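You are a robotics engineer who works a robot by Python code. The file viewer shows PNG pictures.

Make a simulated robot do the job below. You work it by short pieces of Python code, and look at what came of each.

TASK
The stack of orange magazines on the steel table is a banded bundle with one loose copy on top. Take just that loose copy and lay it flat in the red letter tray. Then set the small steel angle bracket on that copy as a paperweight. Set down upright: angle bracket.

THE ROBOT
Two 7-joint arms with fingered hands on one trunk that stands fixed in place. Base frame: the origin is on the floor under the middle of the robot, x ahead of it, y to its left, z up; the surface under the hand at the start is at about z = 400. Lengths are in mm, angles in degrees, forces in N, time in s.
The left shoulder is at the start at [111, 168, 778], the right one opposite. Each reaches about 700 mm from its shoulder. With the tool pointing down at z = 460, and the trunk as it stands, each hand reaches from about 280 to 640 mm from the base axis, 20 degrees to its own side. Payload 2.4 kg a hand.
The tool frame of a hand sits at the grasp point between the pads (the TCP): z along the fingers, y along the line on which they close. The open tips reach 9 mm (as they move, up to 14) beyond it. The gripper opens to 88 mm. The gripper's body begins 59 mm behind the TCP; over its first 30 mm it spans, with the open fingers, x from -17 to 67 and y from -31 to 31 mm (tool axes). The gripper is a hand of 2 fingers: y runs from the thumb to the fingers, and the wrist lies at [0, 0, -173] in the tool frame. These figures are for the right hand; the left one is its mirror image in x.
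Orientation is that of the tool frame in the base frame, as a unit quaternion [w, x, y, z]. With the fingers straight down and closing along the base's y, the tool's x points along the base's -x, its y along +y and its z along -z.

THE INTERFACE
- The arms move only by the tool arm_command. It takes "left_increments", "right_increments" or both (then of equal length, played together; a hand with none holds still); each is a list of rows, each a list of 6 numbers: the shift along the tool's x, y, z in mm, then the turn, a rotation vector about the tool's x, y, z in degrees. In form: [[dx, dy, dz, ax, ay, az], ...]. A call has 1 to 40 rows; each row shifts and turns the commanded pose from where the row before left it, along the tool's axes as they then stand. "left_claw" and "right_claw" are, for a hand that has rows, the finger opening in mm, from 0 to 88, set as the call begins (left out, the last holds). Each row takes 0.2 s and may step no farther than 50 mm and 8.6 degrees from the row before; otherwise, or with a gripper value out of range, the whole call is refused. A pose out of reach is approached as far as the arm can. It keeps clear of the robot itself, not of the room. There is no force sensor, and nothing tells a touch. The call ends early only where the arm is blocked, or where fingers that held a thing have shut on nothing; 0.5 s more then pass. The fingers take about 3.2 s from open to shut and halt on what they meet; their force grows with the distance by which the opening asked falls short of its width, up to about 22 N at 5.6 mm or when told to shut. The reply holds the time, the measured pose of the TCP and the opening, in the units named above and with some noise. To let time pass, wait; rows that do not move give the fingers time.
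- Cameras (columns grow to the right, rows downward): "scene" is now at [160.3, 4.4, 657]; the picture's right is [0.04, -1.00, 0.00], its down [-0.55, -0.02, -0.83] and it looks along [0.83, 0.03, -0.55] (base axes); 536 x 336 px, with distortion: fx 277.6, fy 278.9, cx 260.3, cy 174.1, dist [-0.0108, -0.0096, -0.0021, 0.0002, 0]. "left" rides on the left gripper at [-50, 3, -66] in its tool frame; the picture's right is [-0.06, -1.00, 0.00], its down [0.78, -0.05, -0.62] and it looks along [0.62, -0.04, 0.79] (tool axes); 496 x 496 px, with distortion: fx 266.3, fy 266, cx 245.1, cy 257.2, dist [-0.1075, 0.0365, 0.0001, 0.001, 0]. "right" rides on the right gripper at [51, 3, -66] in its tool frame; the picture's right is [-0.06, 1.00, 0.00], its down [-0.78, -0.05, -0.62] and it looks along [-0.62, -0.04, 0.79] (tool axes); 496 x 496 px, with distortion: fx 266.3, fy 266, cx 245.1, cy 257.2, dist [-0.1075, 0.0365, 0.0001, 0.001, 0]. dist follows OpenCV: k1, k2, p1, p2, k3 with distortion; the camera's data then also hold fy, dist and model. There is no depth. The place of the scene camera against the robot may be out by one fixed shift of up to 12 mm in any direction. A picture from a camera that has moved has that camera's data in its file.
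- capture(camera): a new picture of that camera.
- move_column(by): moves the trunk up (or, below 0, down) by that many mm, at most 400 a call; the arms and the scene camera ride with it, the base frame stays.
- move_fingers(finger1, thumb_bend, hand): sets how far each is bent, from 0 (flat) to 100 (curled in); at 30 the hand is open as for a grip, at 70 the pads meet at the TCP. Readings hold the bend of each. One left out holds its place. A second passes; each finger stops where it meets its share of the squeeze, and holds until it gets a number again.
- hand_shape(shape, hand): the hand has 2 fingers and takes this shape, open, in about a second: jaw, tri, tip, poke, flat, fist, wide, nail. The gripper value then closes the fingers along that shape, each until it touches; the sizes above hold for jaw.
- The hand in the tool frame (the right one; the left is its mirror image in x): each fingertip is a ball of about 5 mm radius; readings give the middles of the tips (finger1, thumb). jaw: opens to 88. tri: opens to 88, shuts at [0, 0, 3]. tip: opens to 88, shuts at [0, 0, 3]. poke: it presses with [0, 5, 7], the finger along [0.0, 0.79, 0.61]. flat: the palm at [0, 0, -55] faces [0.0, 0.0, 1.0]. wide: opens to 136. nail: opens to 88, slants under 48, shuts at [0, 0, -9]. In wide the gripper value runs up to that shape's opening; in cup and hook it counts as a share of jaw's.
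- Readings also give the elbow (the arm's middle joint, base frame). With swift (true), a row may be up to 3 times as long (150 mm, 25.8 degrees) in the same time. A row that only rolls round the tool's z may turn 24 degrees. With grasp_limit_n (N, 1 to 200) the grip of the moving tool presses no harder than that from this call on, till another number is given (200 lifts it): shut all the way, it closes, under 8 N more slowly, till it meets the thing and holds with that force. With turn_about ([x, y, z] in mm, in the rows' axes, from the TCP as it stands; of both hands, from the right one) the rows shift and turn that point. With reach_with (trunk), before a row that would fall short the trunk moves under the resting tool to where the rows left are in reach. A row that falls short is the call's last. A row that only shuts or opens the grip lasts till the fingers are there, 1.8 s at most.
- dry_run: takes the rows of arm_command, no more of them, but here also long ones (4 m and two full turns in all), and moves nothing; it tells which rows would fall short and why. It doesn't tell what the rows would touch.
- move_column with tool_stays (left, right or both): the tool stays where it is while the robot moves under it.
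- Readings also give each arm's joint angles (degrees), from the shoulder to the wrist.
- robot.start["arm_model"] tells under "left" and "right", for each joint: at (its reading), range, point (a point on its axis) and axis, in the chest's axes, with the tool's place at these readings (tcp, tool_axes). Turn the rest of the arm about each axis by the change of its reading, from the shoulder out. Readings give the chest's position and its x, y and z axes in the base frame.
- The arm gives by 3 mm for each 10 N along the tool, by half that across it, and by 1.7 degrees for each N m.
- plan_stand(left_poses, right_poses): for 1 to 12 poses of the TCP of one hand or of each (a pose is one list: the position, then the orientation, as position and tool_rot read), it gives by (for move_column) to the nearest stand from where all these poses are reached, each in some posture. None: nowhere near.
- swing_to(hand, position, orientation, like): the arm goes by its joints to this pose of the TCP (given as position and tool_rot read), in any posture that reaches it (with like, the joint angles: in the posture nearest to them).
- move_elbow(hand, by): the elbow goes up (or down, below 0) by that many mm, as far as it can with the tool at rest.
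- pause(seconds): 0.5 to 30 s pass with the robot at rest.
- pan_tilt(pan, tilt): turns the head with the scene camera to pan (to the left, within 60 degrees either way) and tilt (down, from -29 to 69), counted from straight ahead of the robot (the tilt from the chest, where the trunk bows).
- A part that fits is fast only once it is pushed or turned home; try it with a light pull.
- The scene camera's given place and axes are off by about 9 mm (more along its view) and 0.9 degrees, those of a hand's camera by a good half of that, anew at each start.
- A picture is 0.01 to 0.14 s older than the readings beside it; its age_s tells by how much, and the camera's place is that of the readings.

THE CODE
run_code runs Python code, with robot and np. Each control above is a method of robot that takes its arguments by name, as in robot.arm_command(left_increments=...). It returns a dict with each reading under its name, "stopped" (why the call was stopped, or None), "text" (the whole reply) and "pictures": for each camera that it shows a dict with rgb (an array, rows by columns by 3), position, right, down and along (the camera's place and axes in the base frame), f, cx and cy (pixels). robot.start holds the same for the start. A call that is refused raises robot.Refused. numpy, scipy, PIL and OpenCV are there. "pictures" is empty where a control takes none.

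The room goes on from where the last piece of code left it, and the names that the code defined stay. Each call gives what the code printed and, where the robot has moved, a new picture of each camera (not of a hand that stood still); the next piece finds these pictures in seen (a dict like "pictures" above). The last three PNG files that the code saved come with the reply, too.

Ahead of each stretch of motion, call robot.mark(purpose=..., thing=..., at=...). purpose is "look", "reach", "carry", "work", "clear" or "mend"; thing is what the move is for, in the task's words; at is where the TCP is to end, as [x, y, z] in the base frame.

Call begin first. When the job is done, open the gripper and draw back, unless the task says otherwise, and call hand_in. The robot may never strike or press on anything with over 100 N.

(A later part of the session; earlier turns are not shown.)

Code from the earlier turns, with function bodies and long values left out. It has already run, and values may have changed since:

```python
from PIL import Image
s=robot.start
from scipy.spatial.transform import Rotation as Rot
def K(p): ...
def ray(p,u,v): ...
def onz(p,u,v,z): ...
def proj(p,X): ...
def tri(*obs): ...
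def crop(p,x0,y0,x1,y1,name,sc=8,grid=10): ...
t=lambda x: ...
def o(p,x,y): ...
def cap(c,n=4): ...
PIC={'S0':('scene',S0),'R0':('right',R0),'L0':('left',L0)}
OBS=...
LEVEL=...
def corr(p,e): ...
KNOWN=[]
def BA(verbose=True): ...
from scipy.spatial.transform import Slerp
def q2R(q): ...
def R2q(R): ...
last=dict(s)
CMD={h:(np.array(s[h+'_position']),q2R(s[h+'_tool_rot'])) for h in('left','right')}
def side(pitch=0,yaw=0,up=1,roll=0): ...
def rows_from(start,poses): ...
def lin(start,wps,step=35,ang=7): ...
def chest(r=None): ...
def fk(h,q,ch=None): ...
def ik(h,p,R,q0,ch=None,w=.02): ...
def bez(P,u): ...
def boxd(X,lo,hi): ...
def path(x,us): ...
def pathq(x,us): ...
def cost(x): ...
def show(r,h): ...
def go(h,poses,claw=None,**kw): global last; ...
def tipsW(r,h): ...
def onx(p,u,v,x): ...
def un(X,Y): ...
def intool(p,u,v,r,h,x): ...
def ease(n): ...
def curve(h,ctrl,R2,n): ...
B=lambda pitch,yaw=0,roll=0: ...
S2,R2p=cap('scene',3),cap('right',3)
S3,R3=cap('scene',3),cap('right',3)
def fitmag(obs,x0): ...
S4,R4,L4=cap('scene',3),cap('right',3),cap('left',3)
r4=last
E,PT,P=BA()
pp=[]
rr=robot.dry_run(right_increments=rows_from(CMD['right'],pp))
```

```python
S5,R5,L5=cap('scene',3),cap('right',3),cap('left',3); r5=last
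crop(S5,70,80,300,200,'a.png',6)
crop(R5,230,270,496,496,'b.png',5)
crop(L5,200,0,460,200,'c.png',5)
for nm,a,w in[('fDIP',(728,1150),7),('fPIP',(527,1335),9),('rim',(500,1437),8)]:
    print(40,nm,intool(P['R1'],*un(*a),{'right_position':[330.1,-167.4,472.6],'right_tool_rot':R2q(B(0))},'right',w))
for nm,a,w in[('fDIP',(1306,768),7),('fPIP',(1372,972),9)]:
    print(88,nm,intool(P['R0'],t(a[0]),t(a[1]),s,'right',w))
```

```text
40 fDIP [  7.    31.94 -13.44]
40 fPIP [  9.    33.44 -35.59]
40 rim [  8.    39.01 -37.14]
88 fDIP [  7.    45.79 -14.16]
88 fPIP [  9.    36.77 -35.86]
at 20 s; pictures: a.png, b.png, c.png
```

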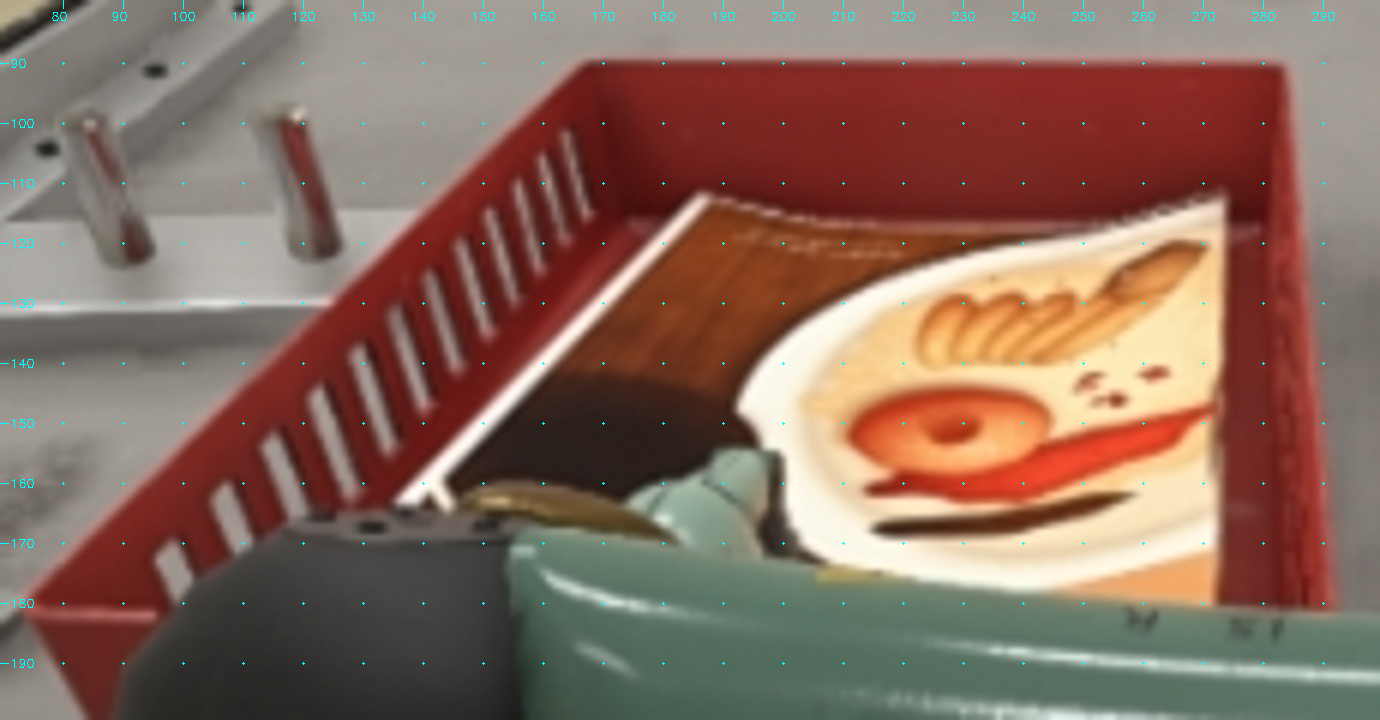

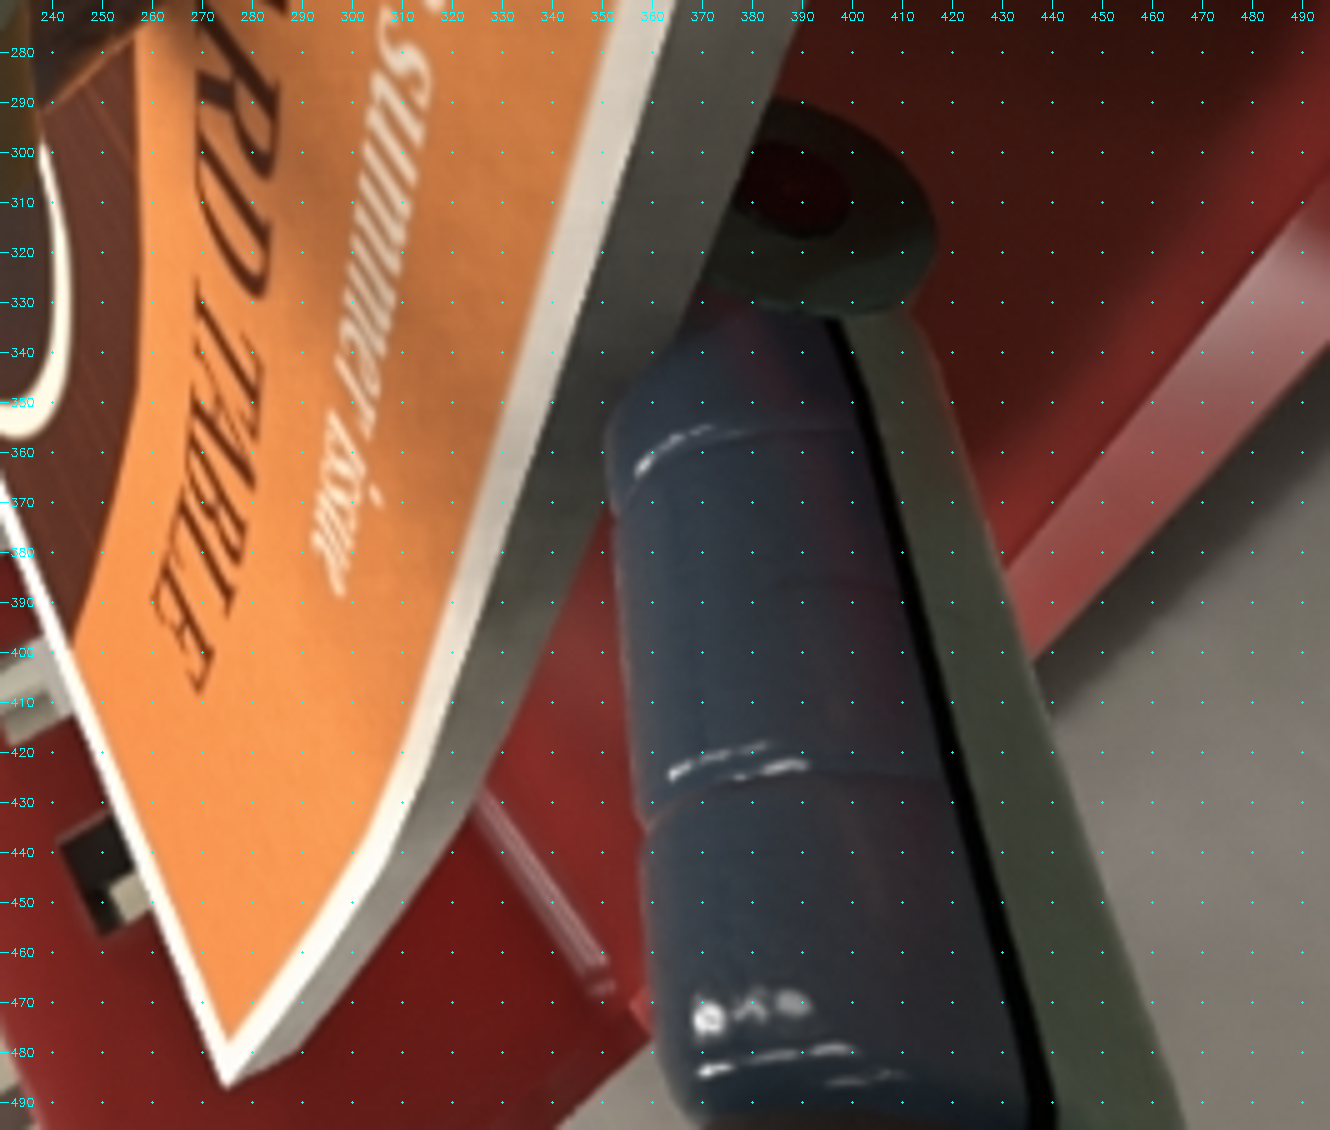

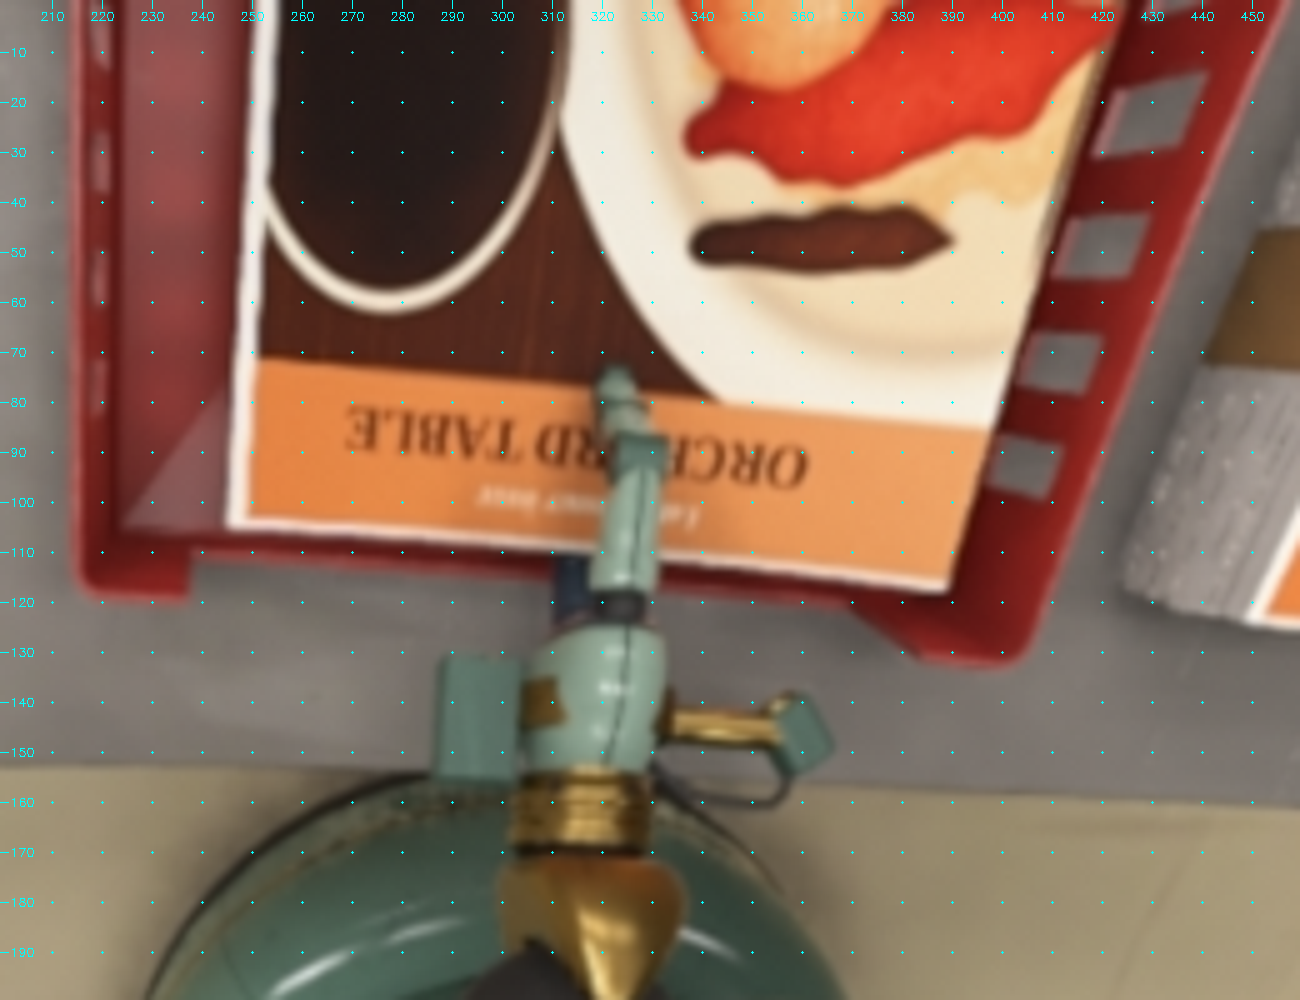

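```python
Ps,Pr,Pl=corr(S5,E[0]),corr(R5,E[1]),corr(L5,E[2])
xm=fitmag([(Ps,'cFL',185.7,111.3),(Ps,'cFR',274,110.5),(Ps,'pod1',259,162),(Pr,'cNL',274.7,487),(Pl,'cNL',244.5,105.3),(Pl,'cNR',389.3,118.3),(Pl,'pod1',391,47.5)],[415,100,440,0,4,0])
robot.mark(purpose='clear',thing='loose copy',at=[400,102,480])
pp=curve('right',[[462,102,448]],B(40,0.3),9)
r=go('right',pp,70)
L6=cap('left',2); crop(L6,200,0,460,200,'c.png',5)
```

```text
near mid [414.62 100.62 436.06] yaw,pitch,roll [-0.14  5.16  0.66] far mid [725.85  99.84 407.98] res [-0.6 -0.3 -0.7  0.3 -0.5  0.2 -0.1 -0.4 -0.1  0.2  0.3 -0.1  0.7  1.1]
stopped None t 21.8
right [461.0, 102.1, 450.2] z [ 0.77  0.   -0.64] y [-0.64 -0.01 -0.77] w 75.7 [30.0, 36.0] [[0.2, 49.4, 1.3], [-0.4, -40.8, 3.1]] [54.8, 0.5, -77.1, 90.8, -16.5, -86.3, -102.8] [263.6, -144.5, 556.4] [95.1, 2.0, 783.9]
err [-1.   0.1  2.2] [-0.28  0.06  0.11]
at 22 s; pictures: scene, right, c.png
```

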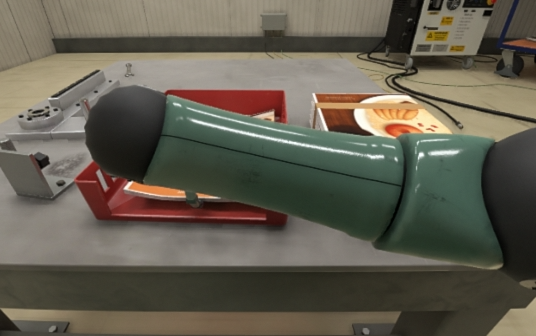

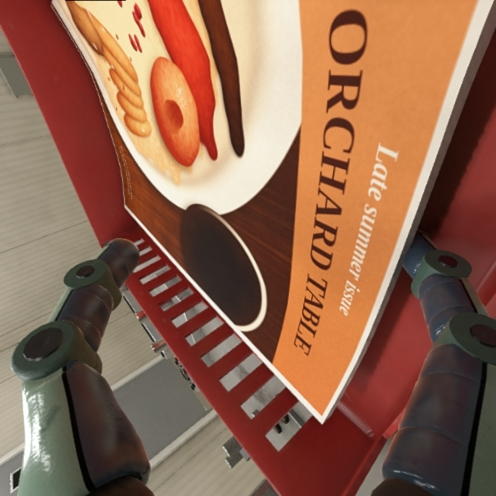

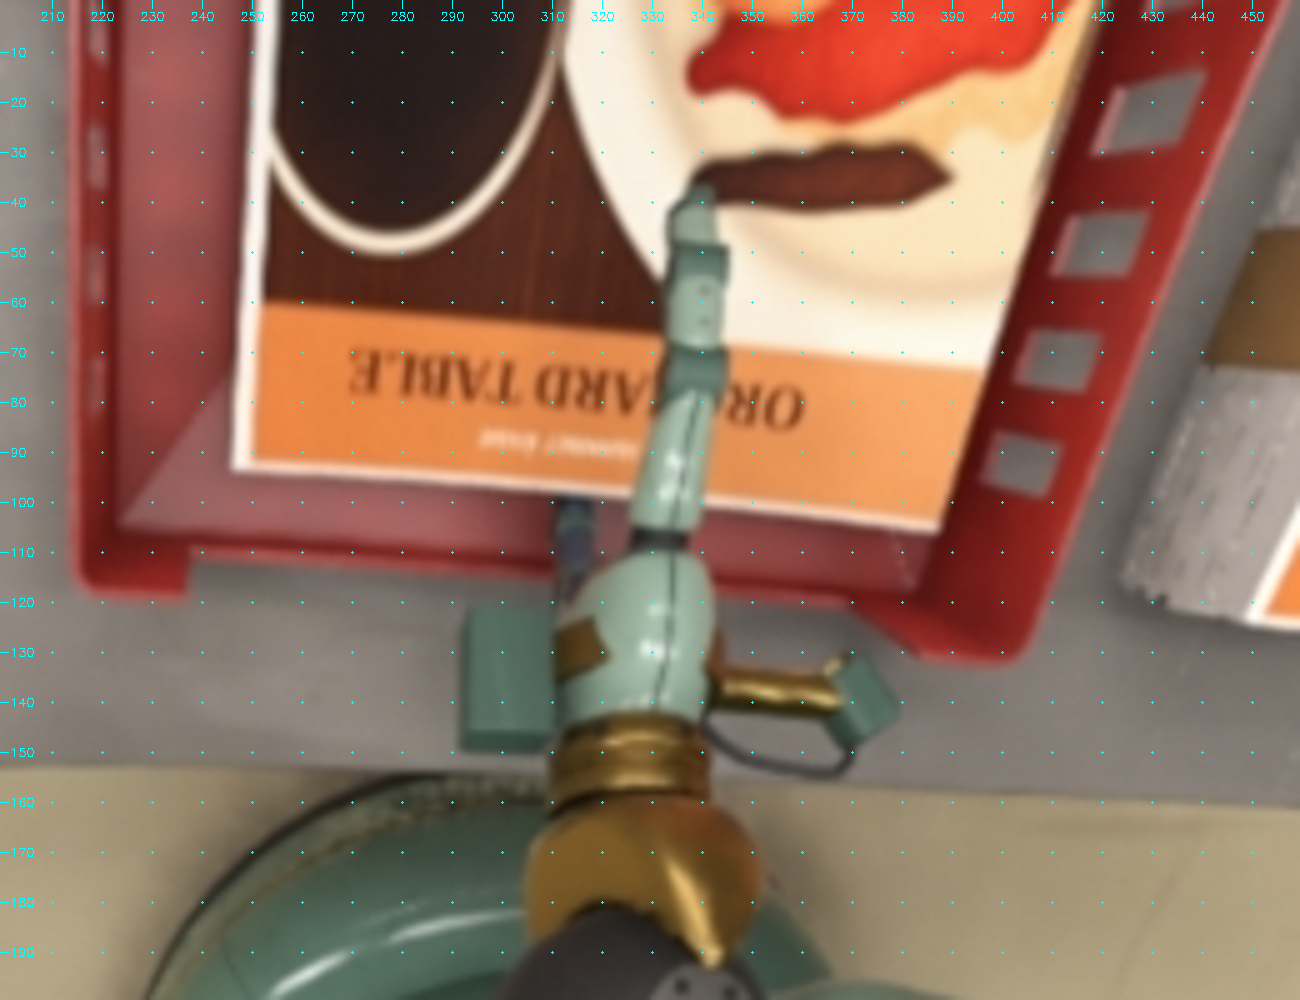

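```python
robot.mark(purpose='clear',thing='loose copy',at=[441,102,450])
r=go('right',curve('right',[[441,102,450]],B(41,0.3),5))
L6=cap('left',2); crop(L6,200,0,460,200,'c.png',5)
R6=cap('right',2); crop(R6,280,180,496,460,'b.png',4)
S6=cap('scene',2); crop(S6,70,150,300,240,'a.png',6)
```

```text
stopped None t 23.4
right [440.8, 100.2, 451.1] z [ 0.76  0.   -0.66] y [-0.66 -0.01 -0.76] w 67.9 [39.0, 40.0] [[0.2, 38.7, 4.2], [-1.3, -39.6, 2.8]] [53.0, 1.0, -78.2, 94.8, -17.2, -89.8, -102.8] [259.1, -146.8, 550.6] [95.1, 2.0, 783.9]
err [-0.2 -1.8  1.1] [-0.09 -0.04  0.1 ]
at 23 s; pictures: scene, right, c.png, b.png, a.png
```

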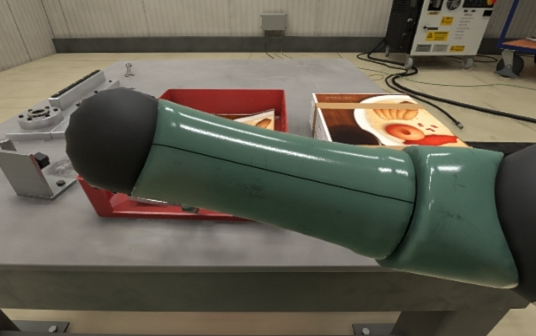

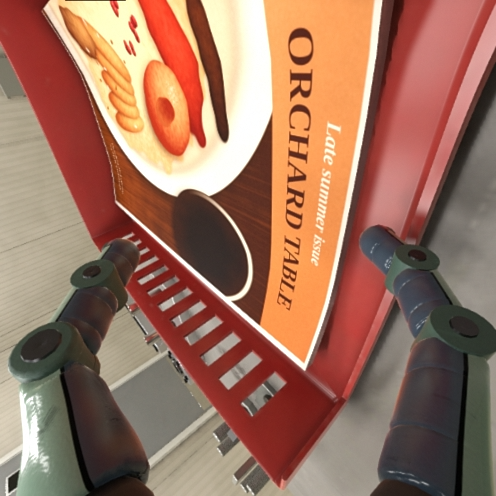

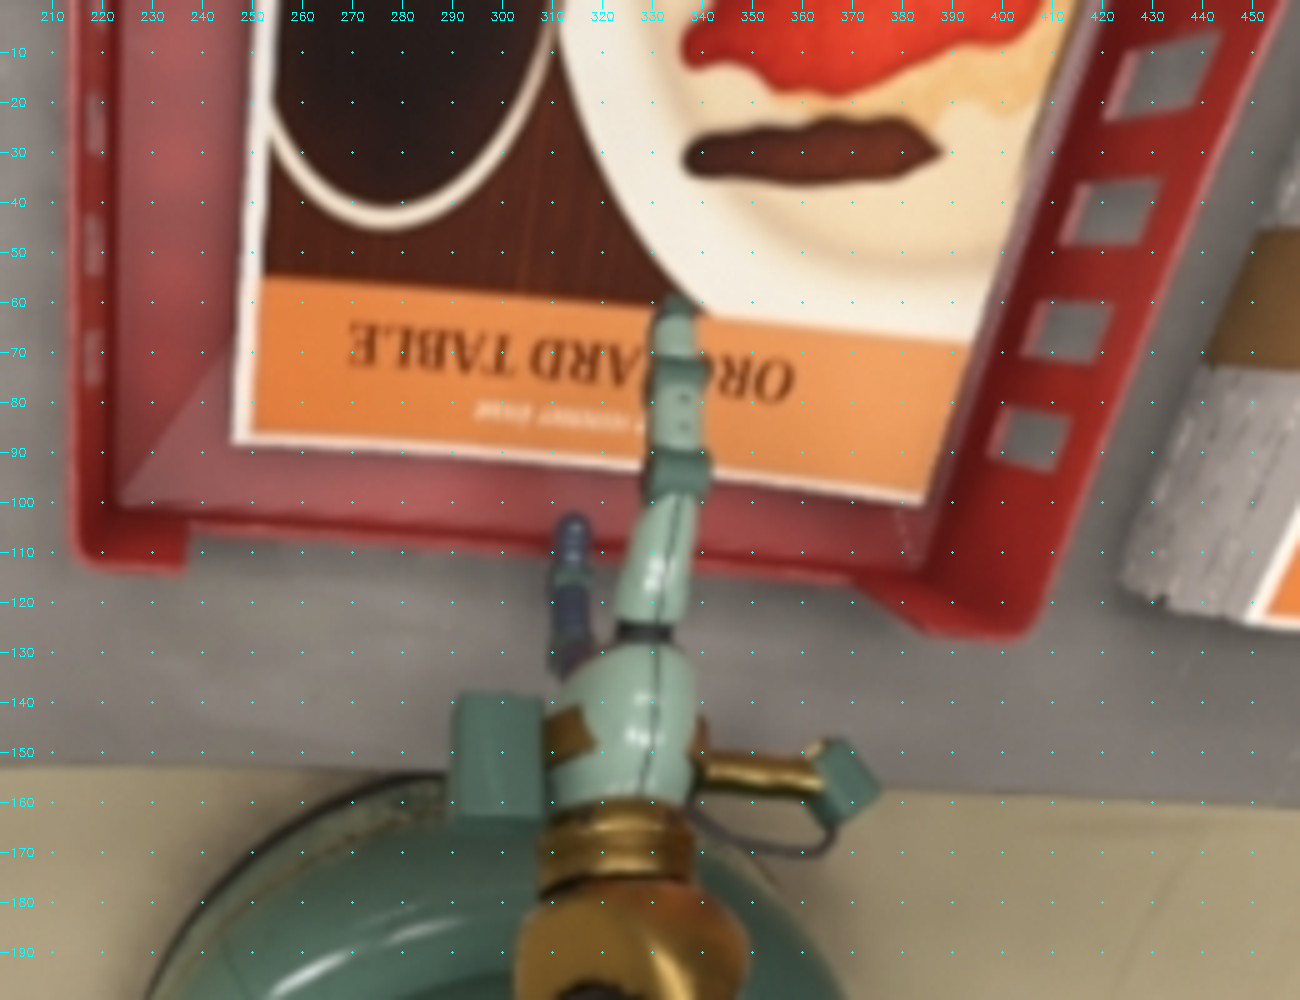

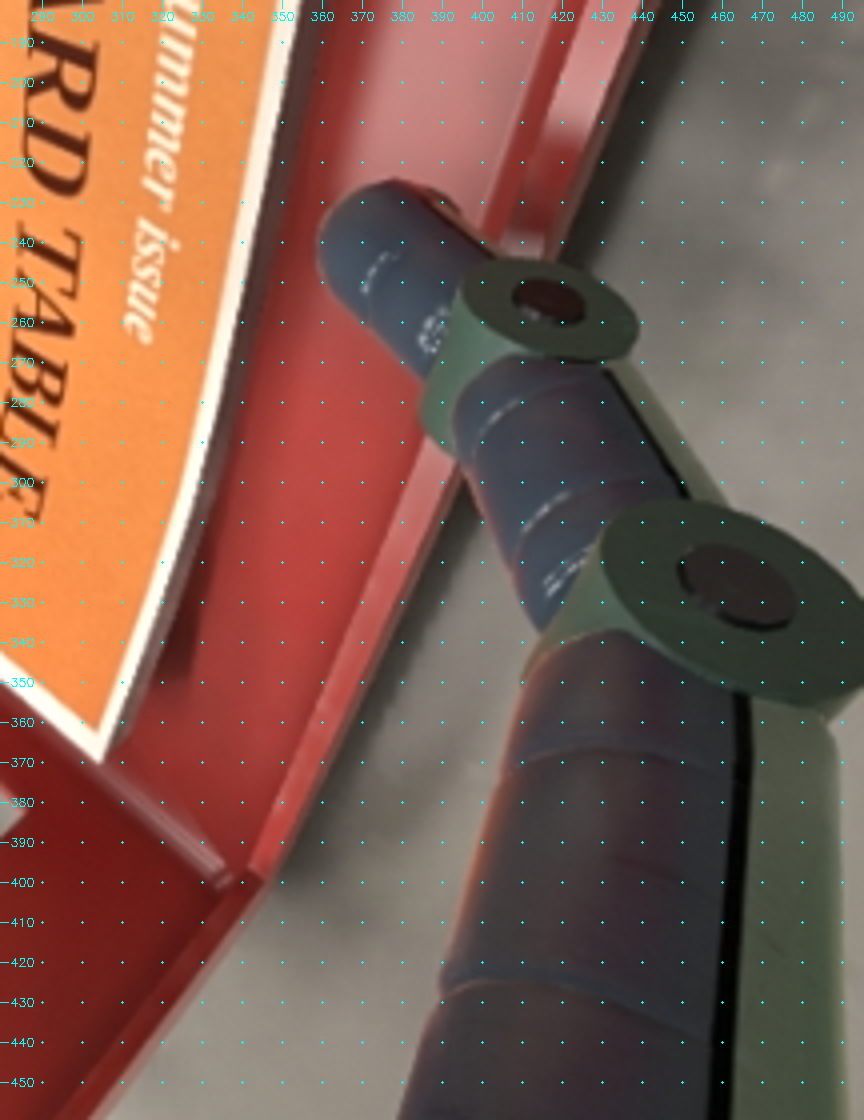

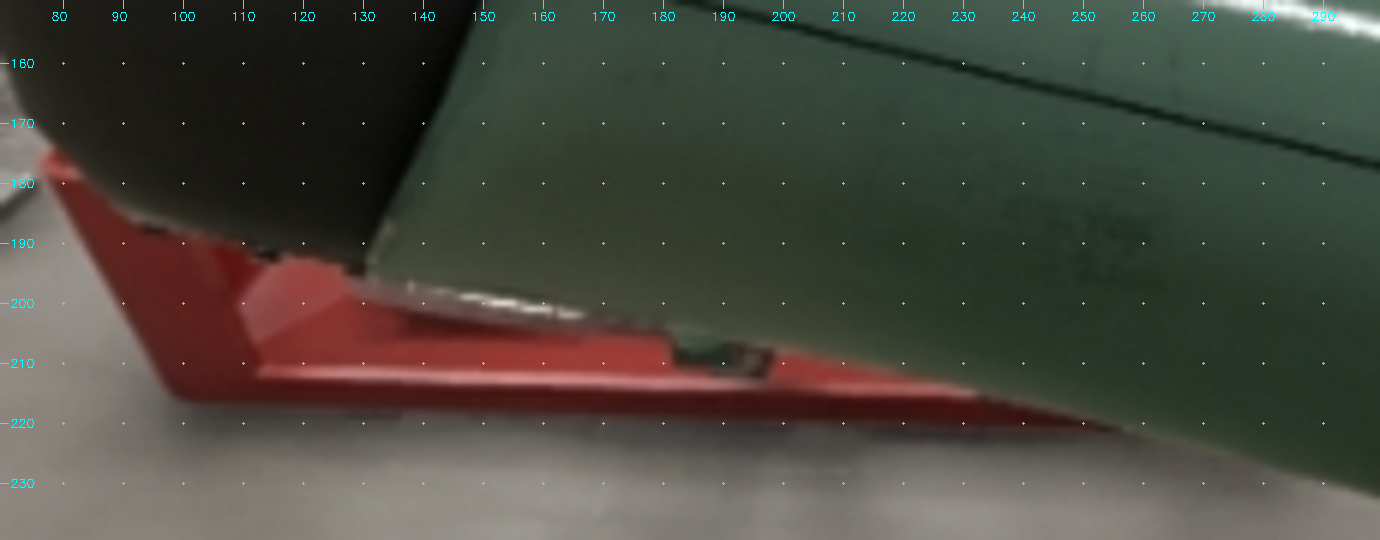

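```python
pp=curve('right',[[425,102,540],[430,60,580],[465,-170,580]],B(16,0),13)
for a,A in pp: print(a.round(0),(a+A.apply([0,39,4])).round(0),(a+A.apply([67,10,-66])).round(0))
rr=robot.dry_run(right_increments=rows_from(CMD['right'],pp)); print(rr['text']); print(np.linalg.norm(np.array(rows_from(CMD['right'],pp))[:,:3],axis=1))
if np.linalg.norm(np.array(rows_from(CMD['right'],pp))[:,:3],axis=1).max()>49:
    pp=curve('right',[[425,102,540],[430,60,580],[465,-170,580]],B(16,0),15)
if 'every row is in reach' in rr['text']:
    robot.mark(purpose='clear',thing='loose copy',at=[465,-170,580])
    r=go('right',pp,88)
S7,L7=cap('scene',4),cap('left',4)
Ps,Pl=corr(S7,E[0]),corr(L7,E[2])
print('plate top',[onz(Pl,*a,474.3) for a in[(144.8,81.3),(145.2,75.6),(90,64.5),(91,69.7)]])
print('base',[onz(Pl,*a,408) for a in[(111.5,23.7),(162,35.3),(160.3,72.3),(113.6,63)]])
print('nut',tri((Ps,38,151.7),(Pl,122,37.3)),tri((Ps,46.5,155.3),(Pl,135,39.7)),tri((Ps,40,160),(Pl,135.5,50.7)))
```

```text
[440. 102. 454.] [418. 102. 422.] [384.  35. 489.]
[438. 102. 465.] [417. 101. 432.] [382.  34. 499.]
[436. 100. 482.] [415. 100. 448.] [378.  32. 514.]
[434.  95. 501.] [414.  95. 467.] [374.  27. 532.]
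[432.  84. 522.] [415.  84. 487.] [372.  17. 549.]
[433.  65. 541.] [417.  65. 505.] [371.  -2. 565.]
[435.  37. 556.] [421.  37. 519.] [372. -30. 577.]
[440.  -1. 567.] [428.  -1. 530.] [376. -68. 585.]
[446. -46. 574.] [436. -46. 537.] [ 381. -113.  589.]
[453. -92. 578.] [444. -92. 540.] [ 388. -159.  590.]
[ 459. -132.  580.] [ 451. -132.  541.] [ 393. -199.  590.]
[ 463. -160.  580.] [ 456. -160.  541.] [ 397. -227.  589.]
[ 465. -170.  580.] [ 458. -170.  541.] [ 399. -237.  589.]
every row is in reach
right fingertips at the last pose, as now bent (base frame): [[457.0, -171.0, 542.0], [478.0, -171.0, 618.0]]
[ 3.95 11.24 16.91 20.58 23.09 26.51 32.44 39.84 45.65 46.69 40.92 28.11 10.02]
stopped None t 26.9
right [463.8, -171.4, 581.0] z [ 0.96  0.   -0.28] y [-0.28  0.01 -0.96] w 86.7 [30.0, 31.0] [[0.5, 49.1, 3.0], [0.7, -48.7, 2.7]] [54.4, 64.1, -69.3, 138.7, -23.5, -70.9, -91.3] [196.9, -400.3, 663.0] [96.5, 0.6, 783.7]
err [-1.2 -1.4  1. ] [0.31 0.28 0.13]
plate top [array([439.83, 311.95, 474.3 ]), array([445.62, 310.66, 474.3 ]), array([454.98, 372.12, 474.3 ]), array([450.02, 372.35, 474.3 ])]
base [array([495.7 , 365.29, 408.  ]), array([486.45, 303.6 , 408.  ]), array([445.69, 310.36, 408.  ]), array([454.83, 371.96, 408.  ])]
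nut (array([481.3, 336.6, 456.8]), [0.3, 0.3]) (array([479.5, 324.1, 452.3]), [0.0, 0.0]) (array([468.8, 326.2, 451. ]), [0.5, 0.5])
at 27 s; pictures: scene, right
```

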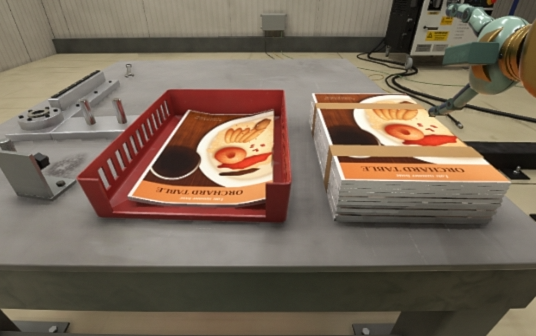

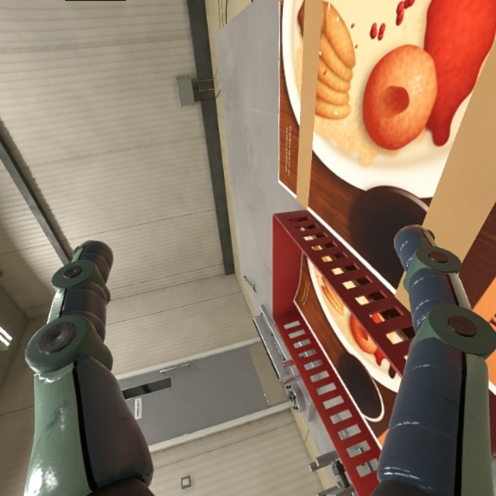

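```python
D0=q2R([0,0,1,0])
def Dn(yaw): return Rot.from_euler('z',yaw,degrees=True)*D0
CMD['left']=(np.array(last['left_position']),q2R(last['left_tool_rot'])); print(CMD['left'][0])
def ease2(n,a=.25):
    u=(np.arange(n)+.5)/n; v=np.minimum(1,np.minimum(u,1-u)/a); return np.cumsum(v)/v.sum()
def curve2(h,ctrl,R2,n):
    p,R=CMD[h]; sl=Slerp([0,1],Rot.concatenate([R,R2]))
    return [(bez([p]+list(ctrl),u),sl(min(1,u))) for u in ease2(n)]
pp=curve2('left',[[447.6,341.8,660],[447.6,341.8,505]],Dn(-99),17)
rows=np.array(rows_from(CMD['left'],pp)); print(np.linalg.norm(rows[:,:3],axis=1).max(),np.linalg.norm(rows[:,3:],axis=1).max())
rest=[([447.6,341.8,466],Dn(-99)),([447.6,341.8,570],Dn(-99)),([565,100,570],Dn(-95)),([565,100,474],Dn(-95))]
rr=robot.dry_run(left_increments=rows_from(CMD['left'],pp+rest)); print(rr['text'])
if 'every row is in reach' in rr['text']:
    robot.mark(purpose='reach',thing='angle bracket',at=[448,342,466])
    r=go('left',pp,26)
```

```text
[411.7 198.4 759.5]
25.518265857543962 7.755764202294693
every row is in reach
left fingertips at the last pose, as now bent (base frame): [[614.0, 96.0, 472.0], [515.0, 105.0, 472.0]]
stopped None t 31.3
left [448.0, 341.7, 504.9] z [ 0. -0. -1.] y [ 0.99 -0.15  0.  ] w 26.4 [59.0, 58.0] [[-0.5, 18.1, 3.2], [-0.1, -19.1, 2.8]] [92.9, 72.5, -86.9, 96.2, 82.7, -75.6, 15.6] [215.7, 416.8, 744.6] [96.3, 0.9, 783.9]
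err [ 0.4 -0.1 -0.1] [-0.09 -0.07  0.24]
at 31 s; pictures: scene, left
```

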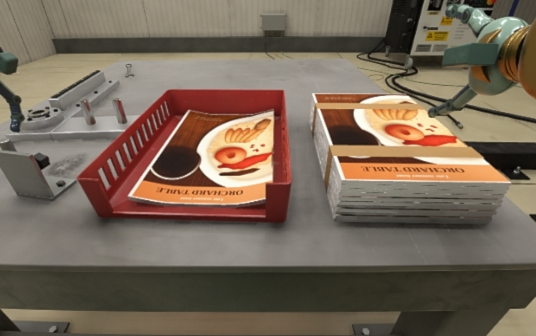

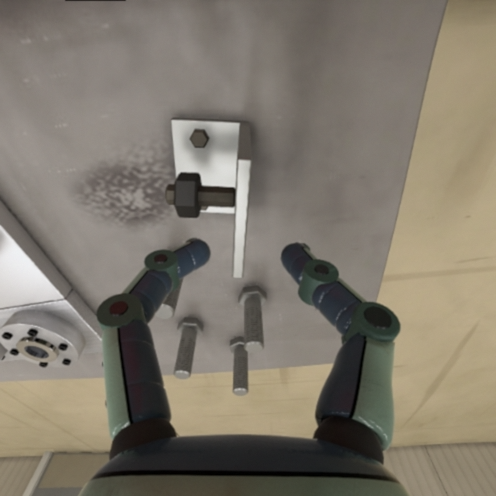

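```python
S8,L8=cap('scene',3),cap('left',3); r8=last
crop(L8,150,105,340,295,'a.png',7)
crop(S8,0,40,100,215,'b.png',7)
```

```text
at 31 s; pictures: a.png, b.png
```

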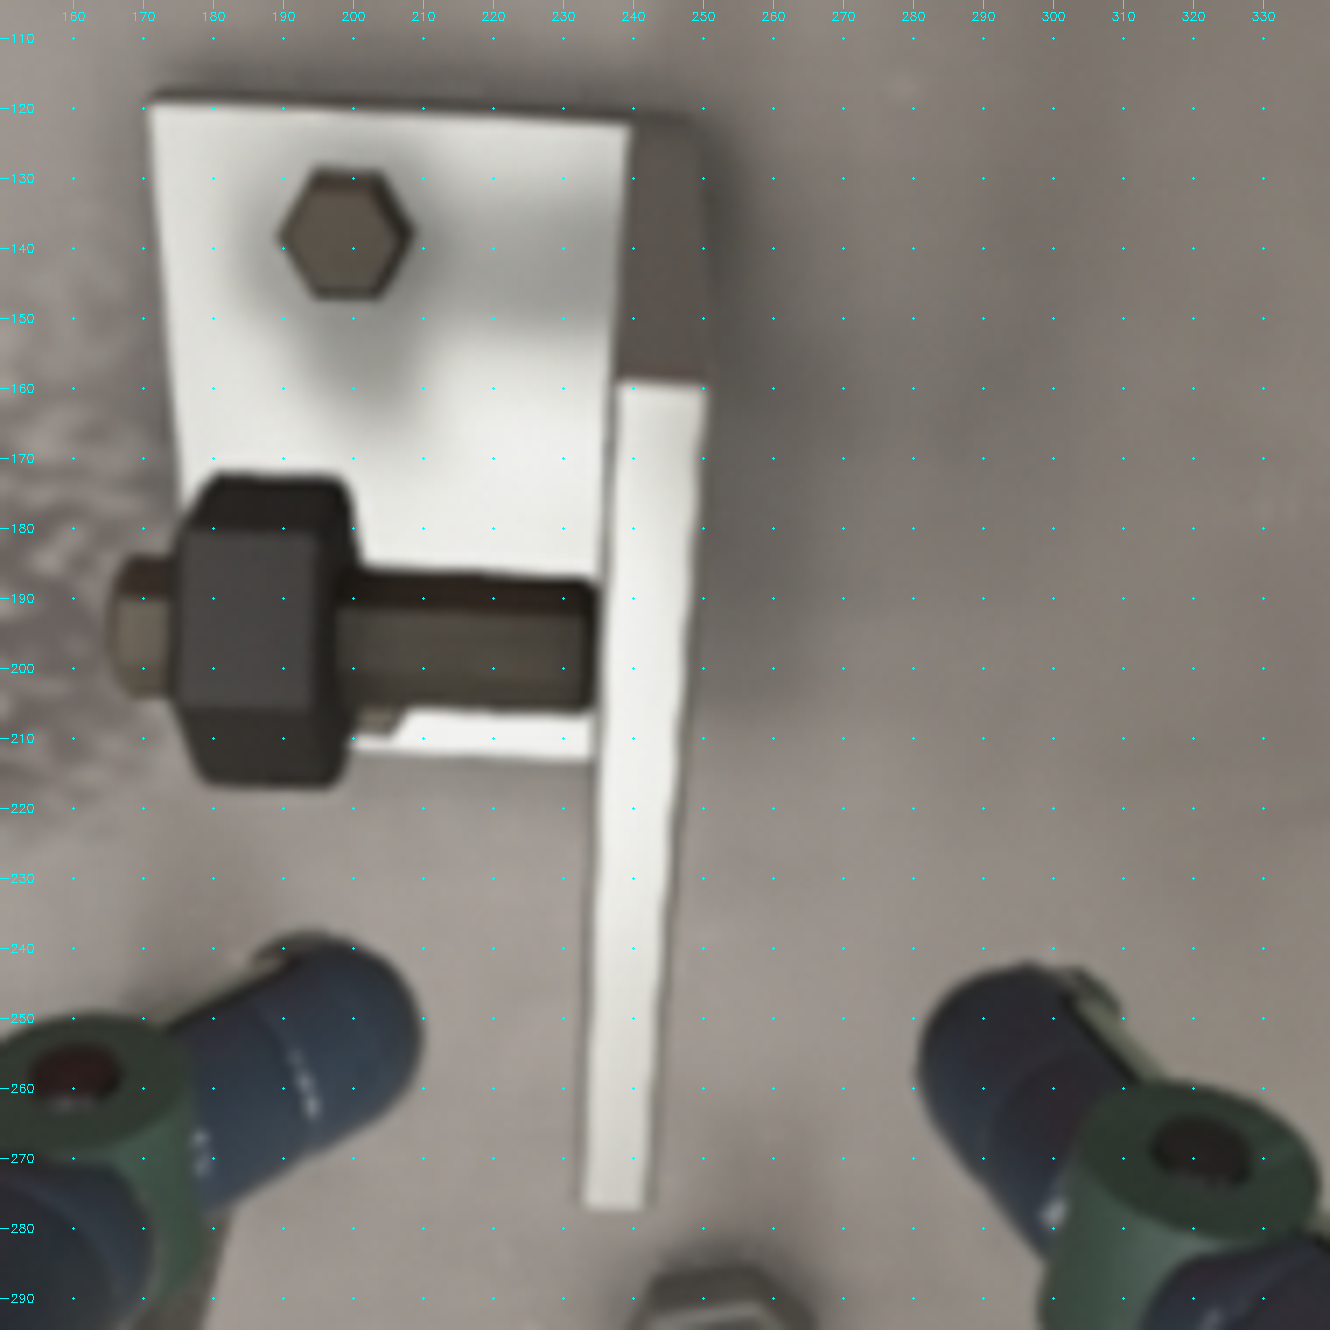

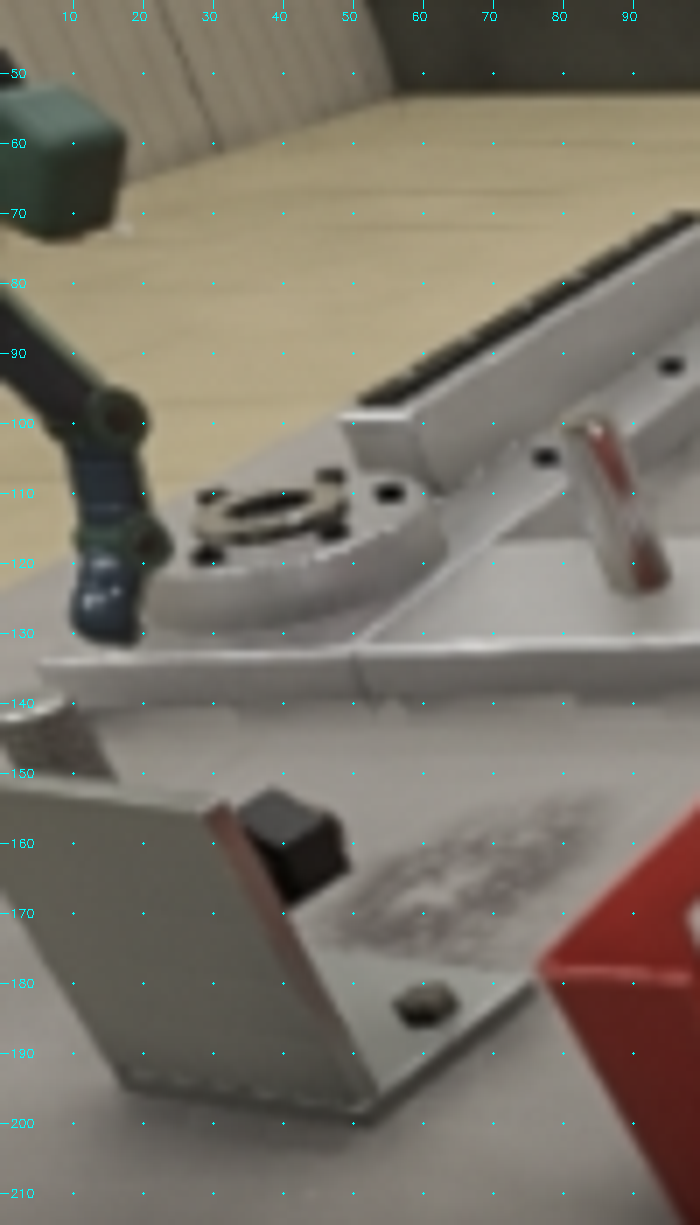

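```python
PIC.update(S8=('scene',S8),L8=('left',L8))
OBS['tFR']=OBS['tFR'][:2]
OBS['brTR'].append(('L8',250.5,159.5)); OBS['brTR2'].append(('L8',237.8,159)); OBS['brBolt'].append(('L8',198.7,139))
OBS['brTL']=[('L0',91,69.7),('L8',241.5,277.5)]; OBS['brTL2']=[('L0',90,64.5),('L8',232.8,277.2)]
OBS['baseFR']=[('L0',162,35.3),('L8',170.6,119.2)]
OBS['baseIR']=[('L0',160.3,72.3),('L8',239.6,122.2)]
OBS['baseIL']=[('L0',113.6,63),('L8',234,213.2)]
OBS['nutFL']=[('S0',38,151.7),('L8',175,205.5)]
OBS['nutFR']=[('S0',46.5,155.3),('L8',175.5,180.3)]
OBS['nutNR']=[('S0',40,160),('L8',195,180.5)]
OBS['ltip']=[('S8',14.5,127),('L8',196,253)]
LEVEL+= [('brTR','brTL'),('brTR2','brTL2'),('baseFR','baseIR'),('baseIR','baseIL')]
tw=tipsW(r8,'left'); print(tw)
KNOWN+=[('L8',196,253,tw[0],3),('L8',295,256.5,tw[1],3),('S8',14.5,127,tw[0],1.3)]
E,PT,P=BA()
```

```text
[[465.82 338.44 501.73]
 [429.11 344.51 502.07]]
[[ -4.09  10.49  -0.63  -0.47  -0.26   0.12]
 [ -0.52   0.82   6.54   0.52   0.03   0.09]
 [  0.58  -3.06 -11.47  -0.44  -0.23   0.4 ]]
cNL [367.1 -72.7 480.6] [0.5 0.5 0.5] [0.3, 0.3, 0.4, 0.4, 0.1]
cNLo [369.2 -77.7 479.8] [0.7 0.6 0.9] [0.5, 0.4, 0.4]
cOr [405.1 -77.8 480.2] [0.7 0.6 0.9] [0.2, 0.1, 0.2]
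cFL [678.7 -75.  480.9] [1.9 0.9 1. ] [0.4, 0.2]
cFR [ 675.4 -266.8  486.9] [3.  1.7 2. ] [0.3, 0.3]
bFL [729.2 -74.5 465.6] [2.4 1.  1.2] [0.3, 0.3]
pod1 [ 440.9 -245.5  480.4] [1.1 1.2 1.4] [0.5, 0.6]
plate [ 405.  -197.7  471.1] [0.9 0.9 1.3] [0.4, 0.5]
tFR [742.7 -15.7 465.7] [2.4 1.1 1.1] [0.2, 0.1]
tNR [402.4 -14.2 465.5] [0.7 0.6 0.8] [0.2, 0.1, 0.4]
tNL [402.7 234.1 465.4] [0.7 0.7 0.9] [0.1, 0.1]
lipLt [401.2 207.3 465.8] [0.7 0.7 0.8] [0.3, 0.7, 0.5]
lipLb [403.7 207.2 413.4] [0.7 0.7 0.8] [0.1, 0.3, 0.5]
lipRt [400.8  13.1 465.9] [0.5 0.7 0.6] [0.1, 0.3, 0.5, 0.5]
lipRb [403.2  13.4 413. ] [0.6 0.7 0.6] [0.9, 0.7, 0.4, 0.4]
brTR [442.7 315.7 474.4] [0.5 0.6 1. ] [0.5, 0.6, 0.1]
brTR2 [447.7 314.9 474.6] [0.5 0.6 1. ] [0.1, 0.4, 0.1]
brBolt [473.5 320.4 411.5] [0.6 0.6 1.4] [0.3, 0.1, 0.1]
brBR [442.2 315.4 402.8] [0.8 0.9 1.1] [0.5, 0.4]
bNLb [415.7 -72.8 403.5] [0.9 0.8 1.1] [0.3, 0.4]
bNLt [418.1 -74.  465.6] [0.9 0.8 1. ] [0.7, 0.8]
band1 [472.5 -72.1 465. ] [0.8 0.8 1. ] [0.1, 0.1]
tabFR [1369.5 -295.7  403.4] [8.5 3.1 1.5] [1.0, 0.8]
pin [681.4 316.6 464.7] [3.5 3.1 2.3] [1.0, 0.8]
boxTL [3682.2  133.1  238. ] [170.9  12.1  25.4] [0.1, 0.1]
boxTR [3551.6 -117.2  254.8] [161.    7.6  24.1] [0.2, 0.2]
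NL3 [371.3 -72.7 536.7] [0.5 0.8 0.6] [1.2, 0.5]
NL4 [415.8 198.6 548.6] [0.5 0.5 0.5] [0.2, 0.3, 0.5]
NR4 [416.2   5.9 552.1] [0.7 0.7 0.8] [0.7, 0.7]
pod4 [491.2  26.5 540.9] [0.6 0.7 0.9] [0.5, 0.3]
tFL [748.9 237.4 463.7] [8.  3.9 1.7] [0.6, 0.4]
tFLb [741.8 230.8 405.9] [10.2  4.9  3.4] [0.2, 0.1]
brTL [452.9 377.4 474.8] [0.6 1.1 1.2] [0.3, 0.2]
brTL2 [457.6 377.  474.6] [0.6 1.1 1.2] [0.2, 0.1]
baseFR [489.1 308.1 406.5] [0.9 0.7 3. ] [0.2, 0.1]
baseIR [448.  314.6 406.6] [0.5 0.8 3. ] [0.2, 0.1]
baseIL [458.6 376.4 406.7] [0.7 1.7 3.1] [1.1, 0.6]
nutFL [483.7 341.2 456.2] [0.8 1.  1.4] [0.2, 0.1]
nutFR [481.5 329.5 451.5] [0.7 0.8 1.4] [0.7, 0.2]
nutNR [471.9 331.5 450. ] [0.6 0.8 1.4] [0.5, 0.2]
ltip [464.7 337.3 503.7] [0.7 1.2 1.2] [0.1, 0.1]
at 31 s; pictures: none, as the robot has not moved
```

```python
robot.mark(purpose='reach',thing='angle bracket',at=[450,346,464])
g=[450,346.2,464]
r=go('left',curve('left',[[450,346.2,490],g],Dn(-99.3),5),18)
if not r['stopped']:
    r=go('left',[CMD['left']],0)
```

```text
stopped None t 32.6
left [449.1, 345.6, 465.5] z [ 0. -0. -1.] y [ 0.99 -0.16  0.  ] w 19.2 [62.0, 61.0] [[-0.3, 14.4, 2.6], [0.4, -14.0, 3.6]] [87.9, 69.5, -88.2, 90.8, 81.2, -69.5, 13.4] [218.9, 410.8, 733.9] [96.4, 0.9, 783.9]
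err [-0.9 -0.6  1.5] [-0.25 -0.06  0.06]
stopped None t 34.0
left [449.1, 345.7, 465.3] z [ 0. -0. -1.] y [ 0.99 -0.16  0.  ] w 4.3 [70.0, 69.0] [[-0.4, 5.9, 3.4], [0.9, -5.4, 1.6]] [87.9, 69.5, -88.2, 90.8, 81.2, -69.5, 13.4] [226.9, 412.1, 728.5] [96.5, 1.0, 783.8]
err [-0.9 -0.5  1.3] [-0.25 -0.06  0.06]
at 34 s; pictures: scene, left
```

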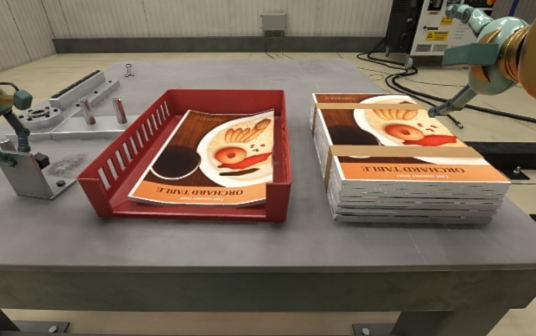

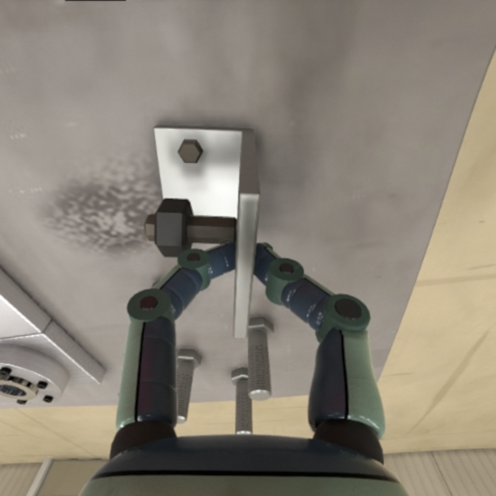

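```python
Lg=cap('left',2)
robot.mark(purpose='carry',thing='angle bracket',at=[567,101,474])
r=go('left',curve('left',[[450,346.2,500],[453,340,535]],Dn(-99.3),7))
L9=cap('left',2); S9=cap('scene',3)
Image.fromarray(np.hstack([Lg['rgb'][100:370,110:390],L9['rgb'][100:370,110:390]])).resize((1680,810),Image.BICUBIC).save('a.png')
crop(S9,0,60,300,230,'b.png',5)
```

```text
stopped None t 35.7
left [453.4, 340.3, 536.5] z [ 0. -0. -1.] y [ 0.99 -0.16  0.  ] w 4.5 [70.0, 69.0] [[-0.4, 5.9, 3.4], [0.2, -4.0, 1.1]] [97.9, 72.8, -86.7, 97.0, 84.8, -80.4, 15.2] [213.9, 416.9, 751.3] [96.7, 1.0, 783.2]
err [0.4 0.3 1.5] [-0.25 -0.06  0.06]
at 36 s; pictures: scene, left, a.png, b.png
```

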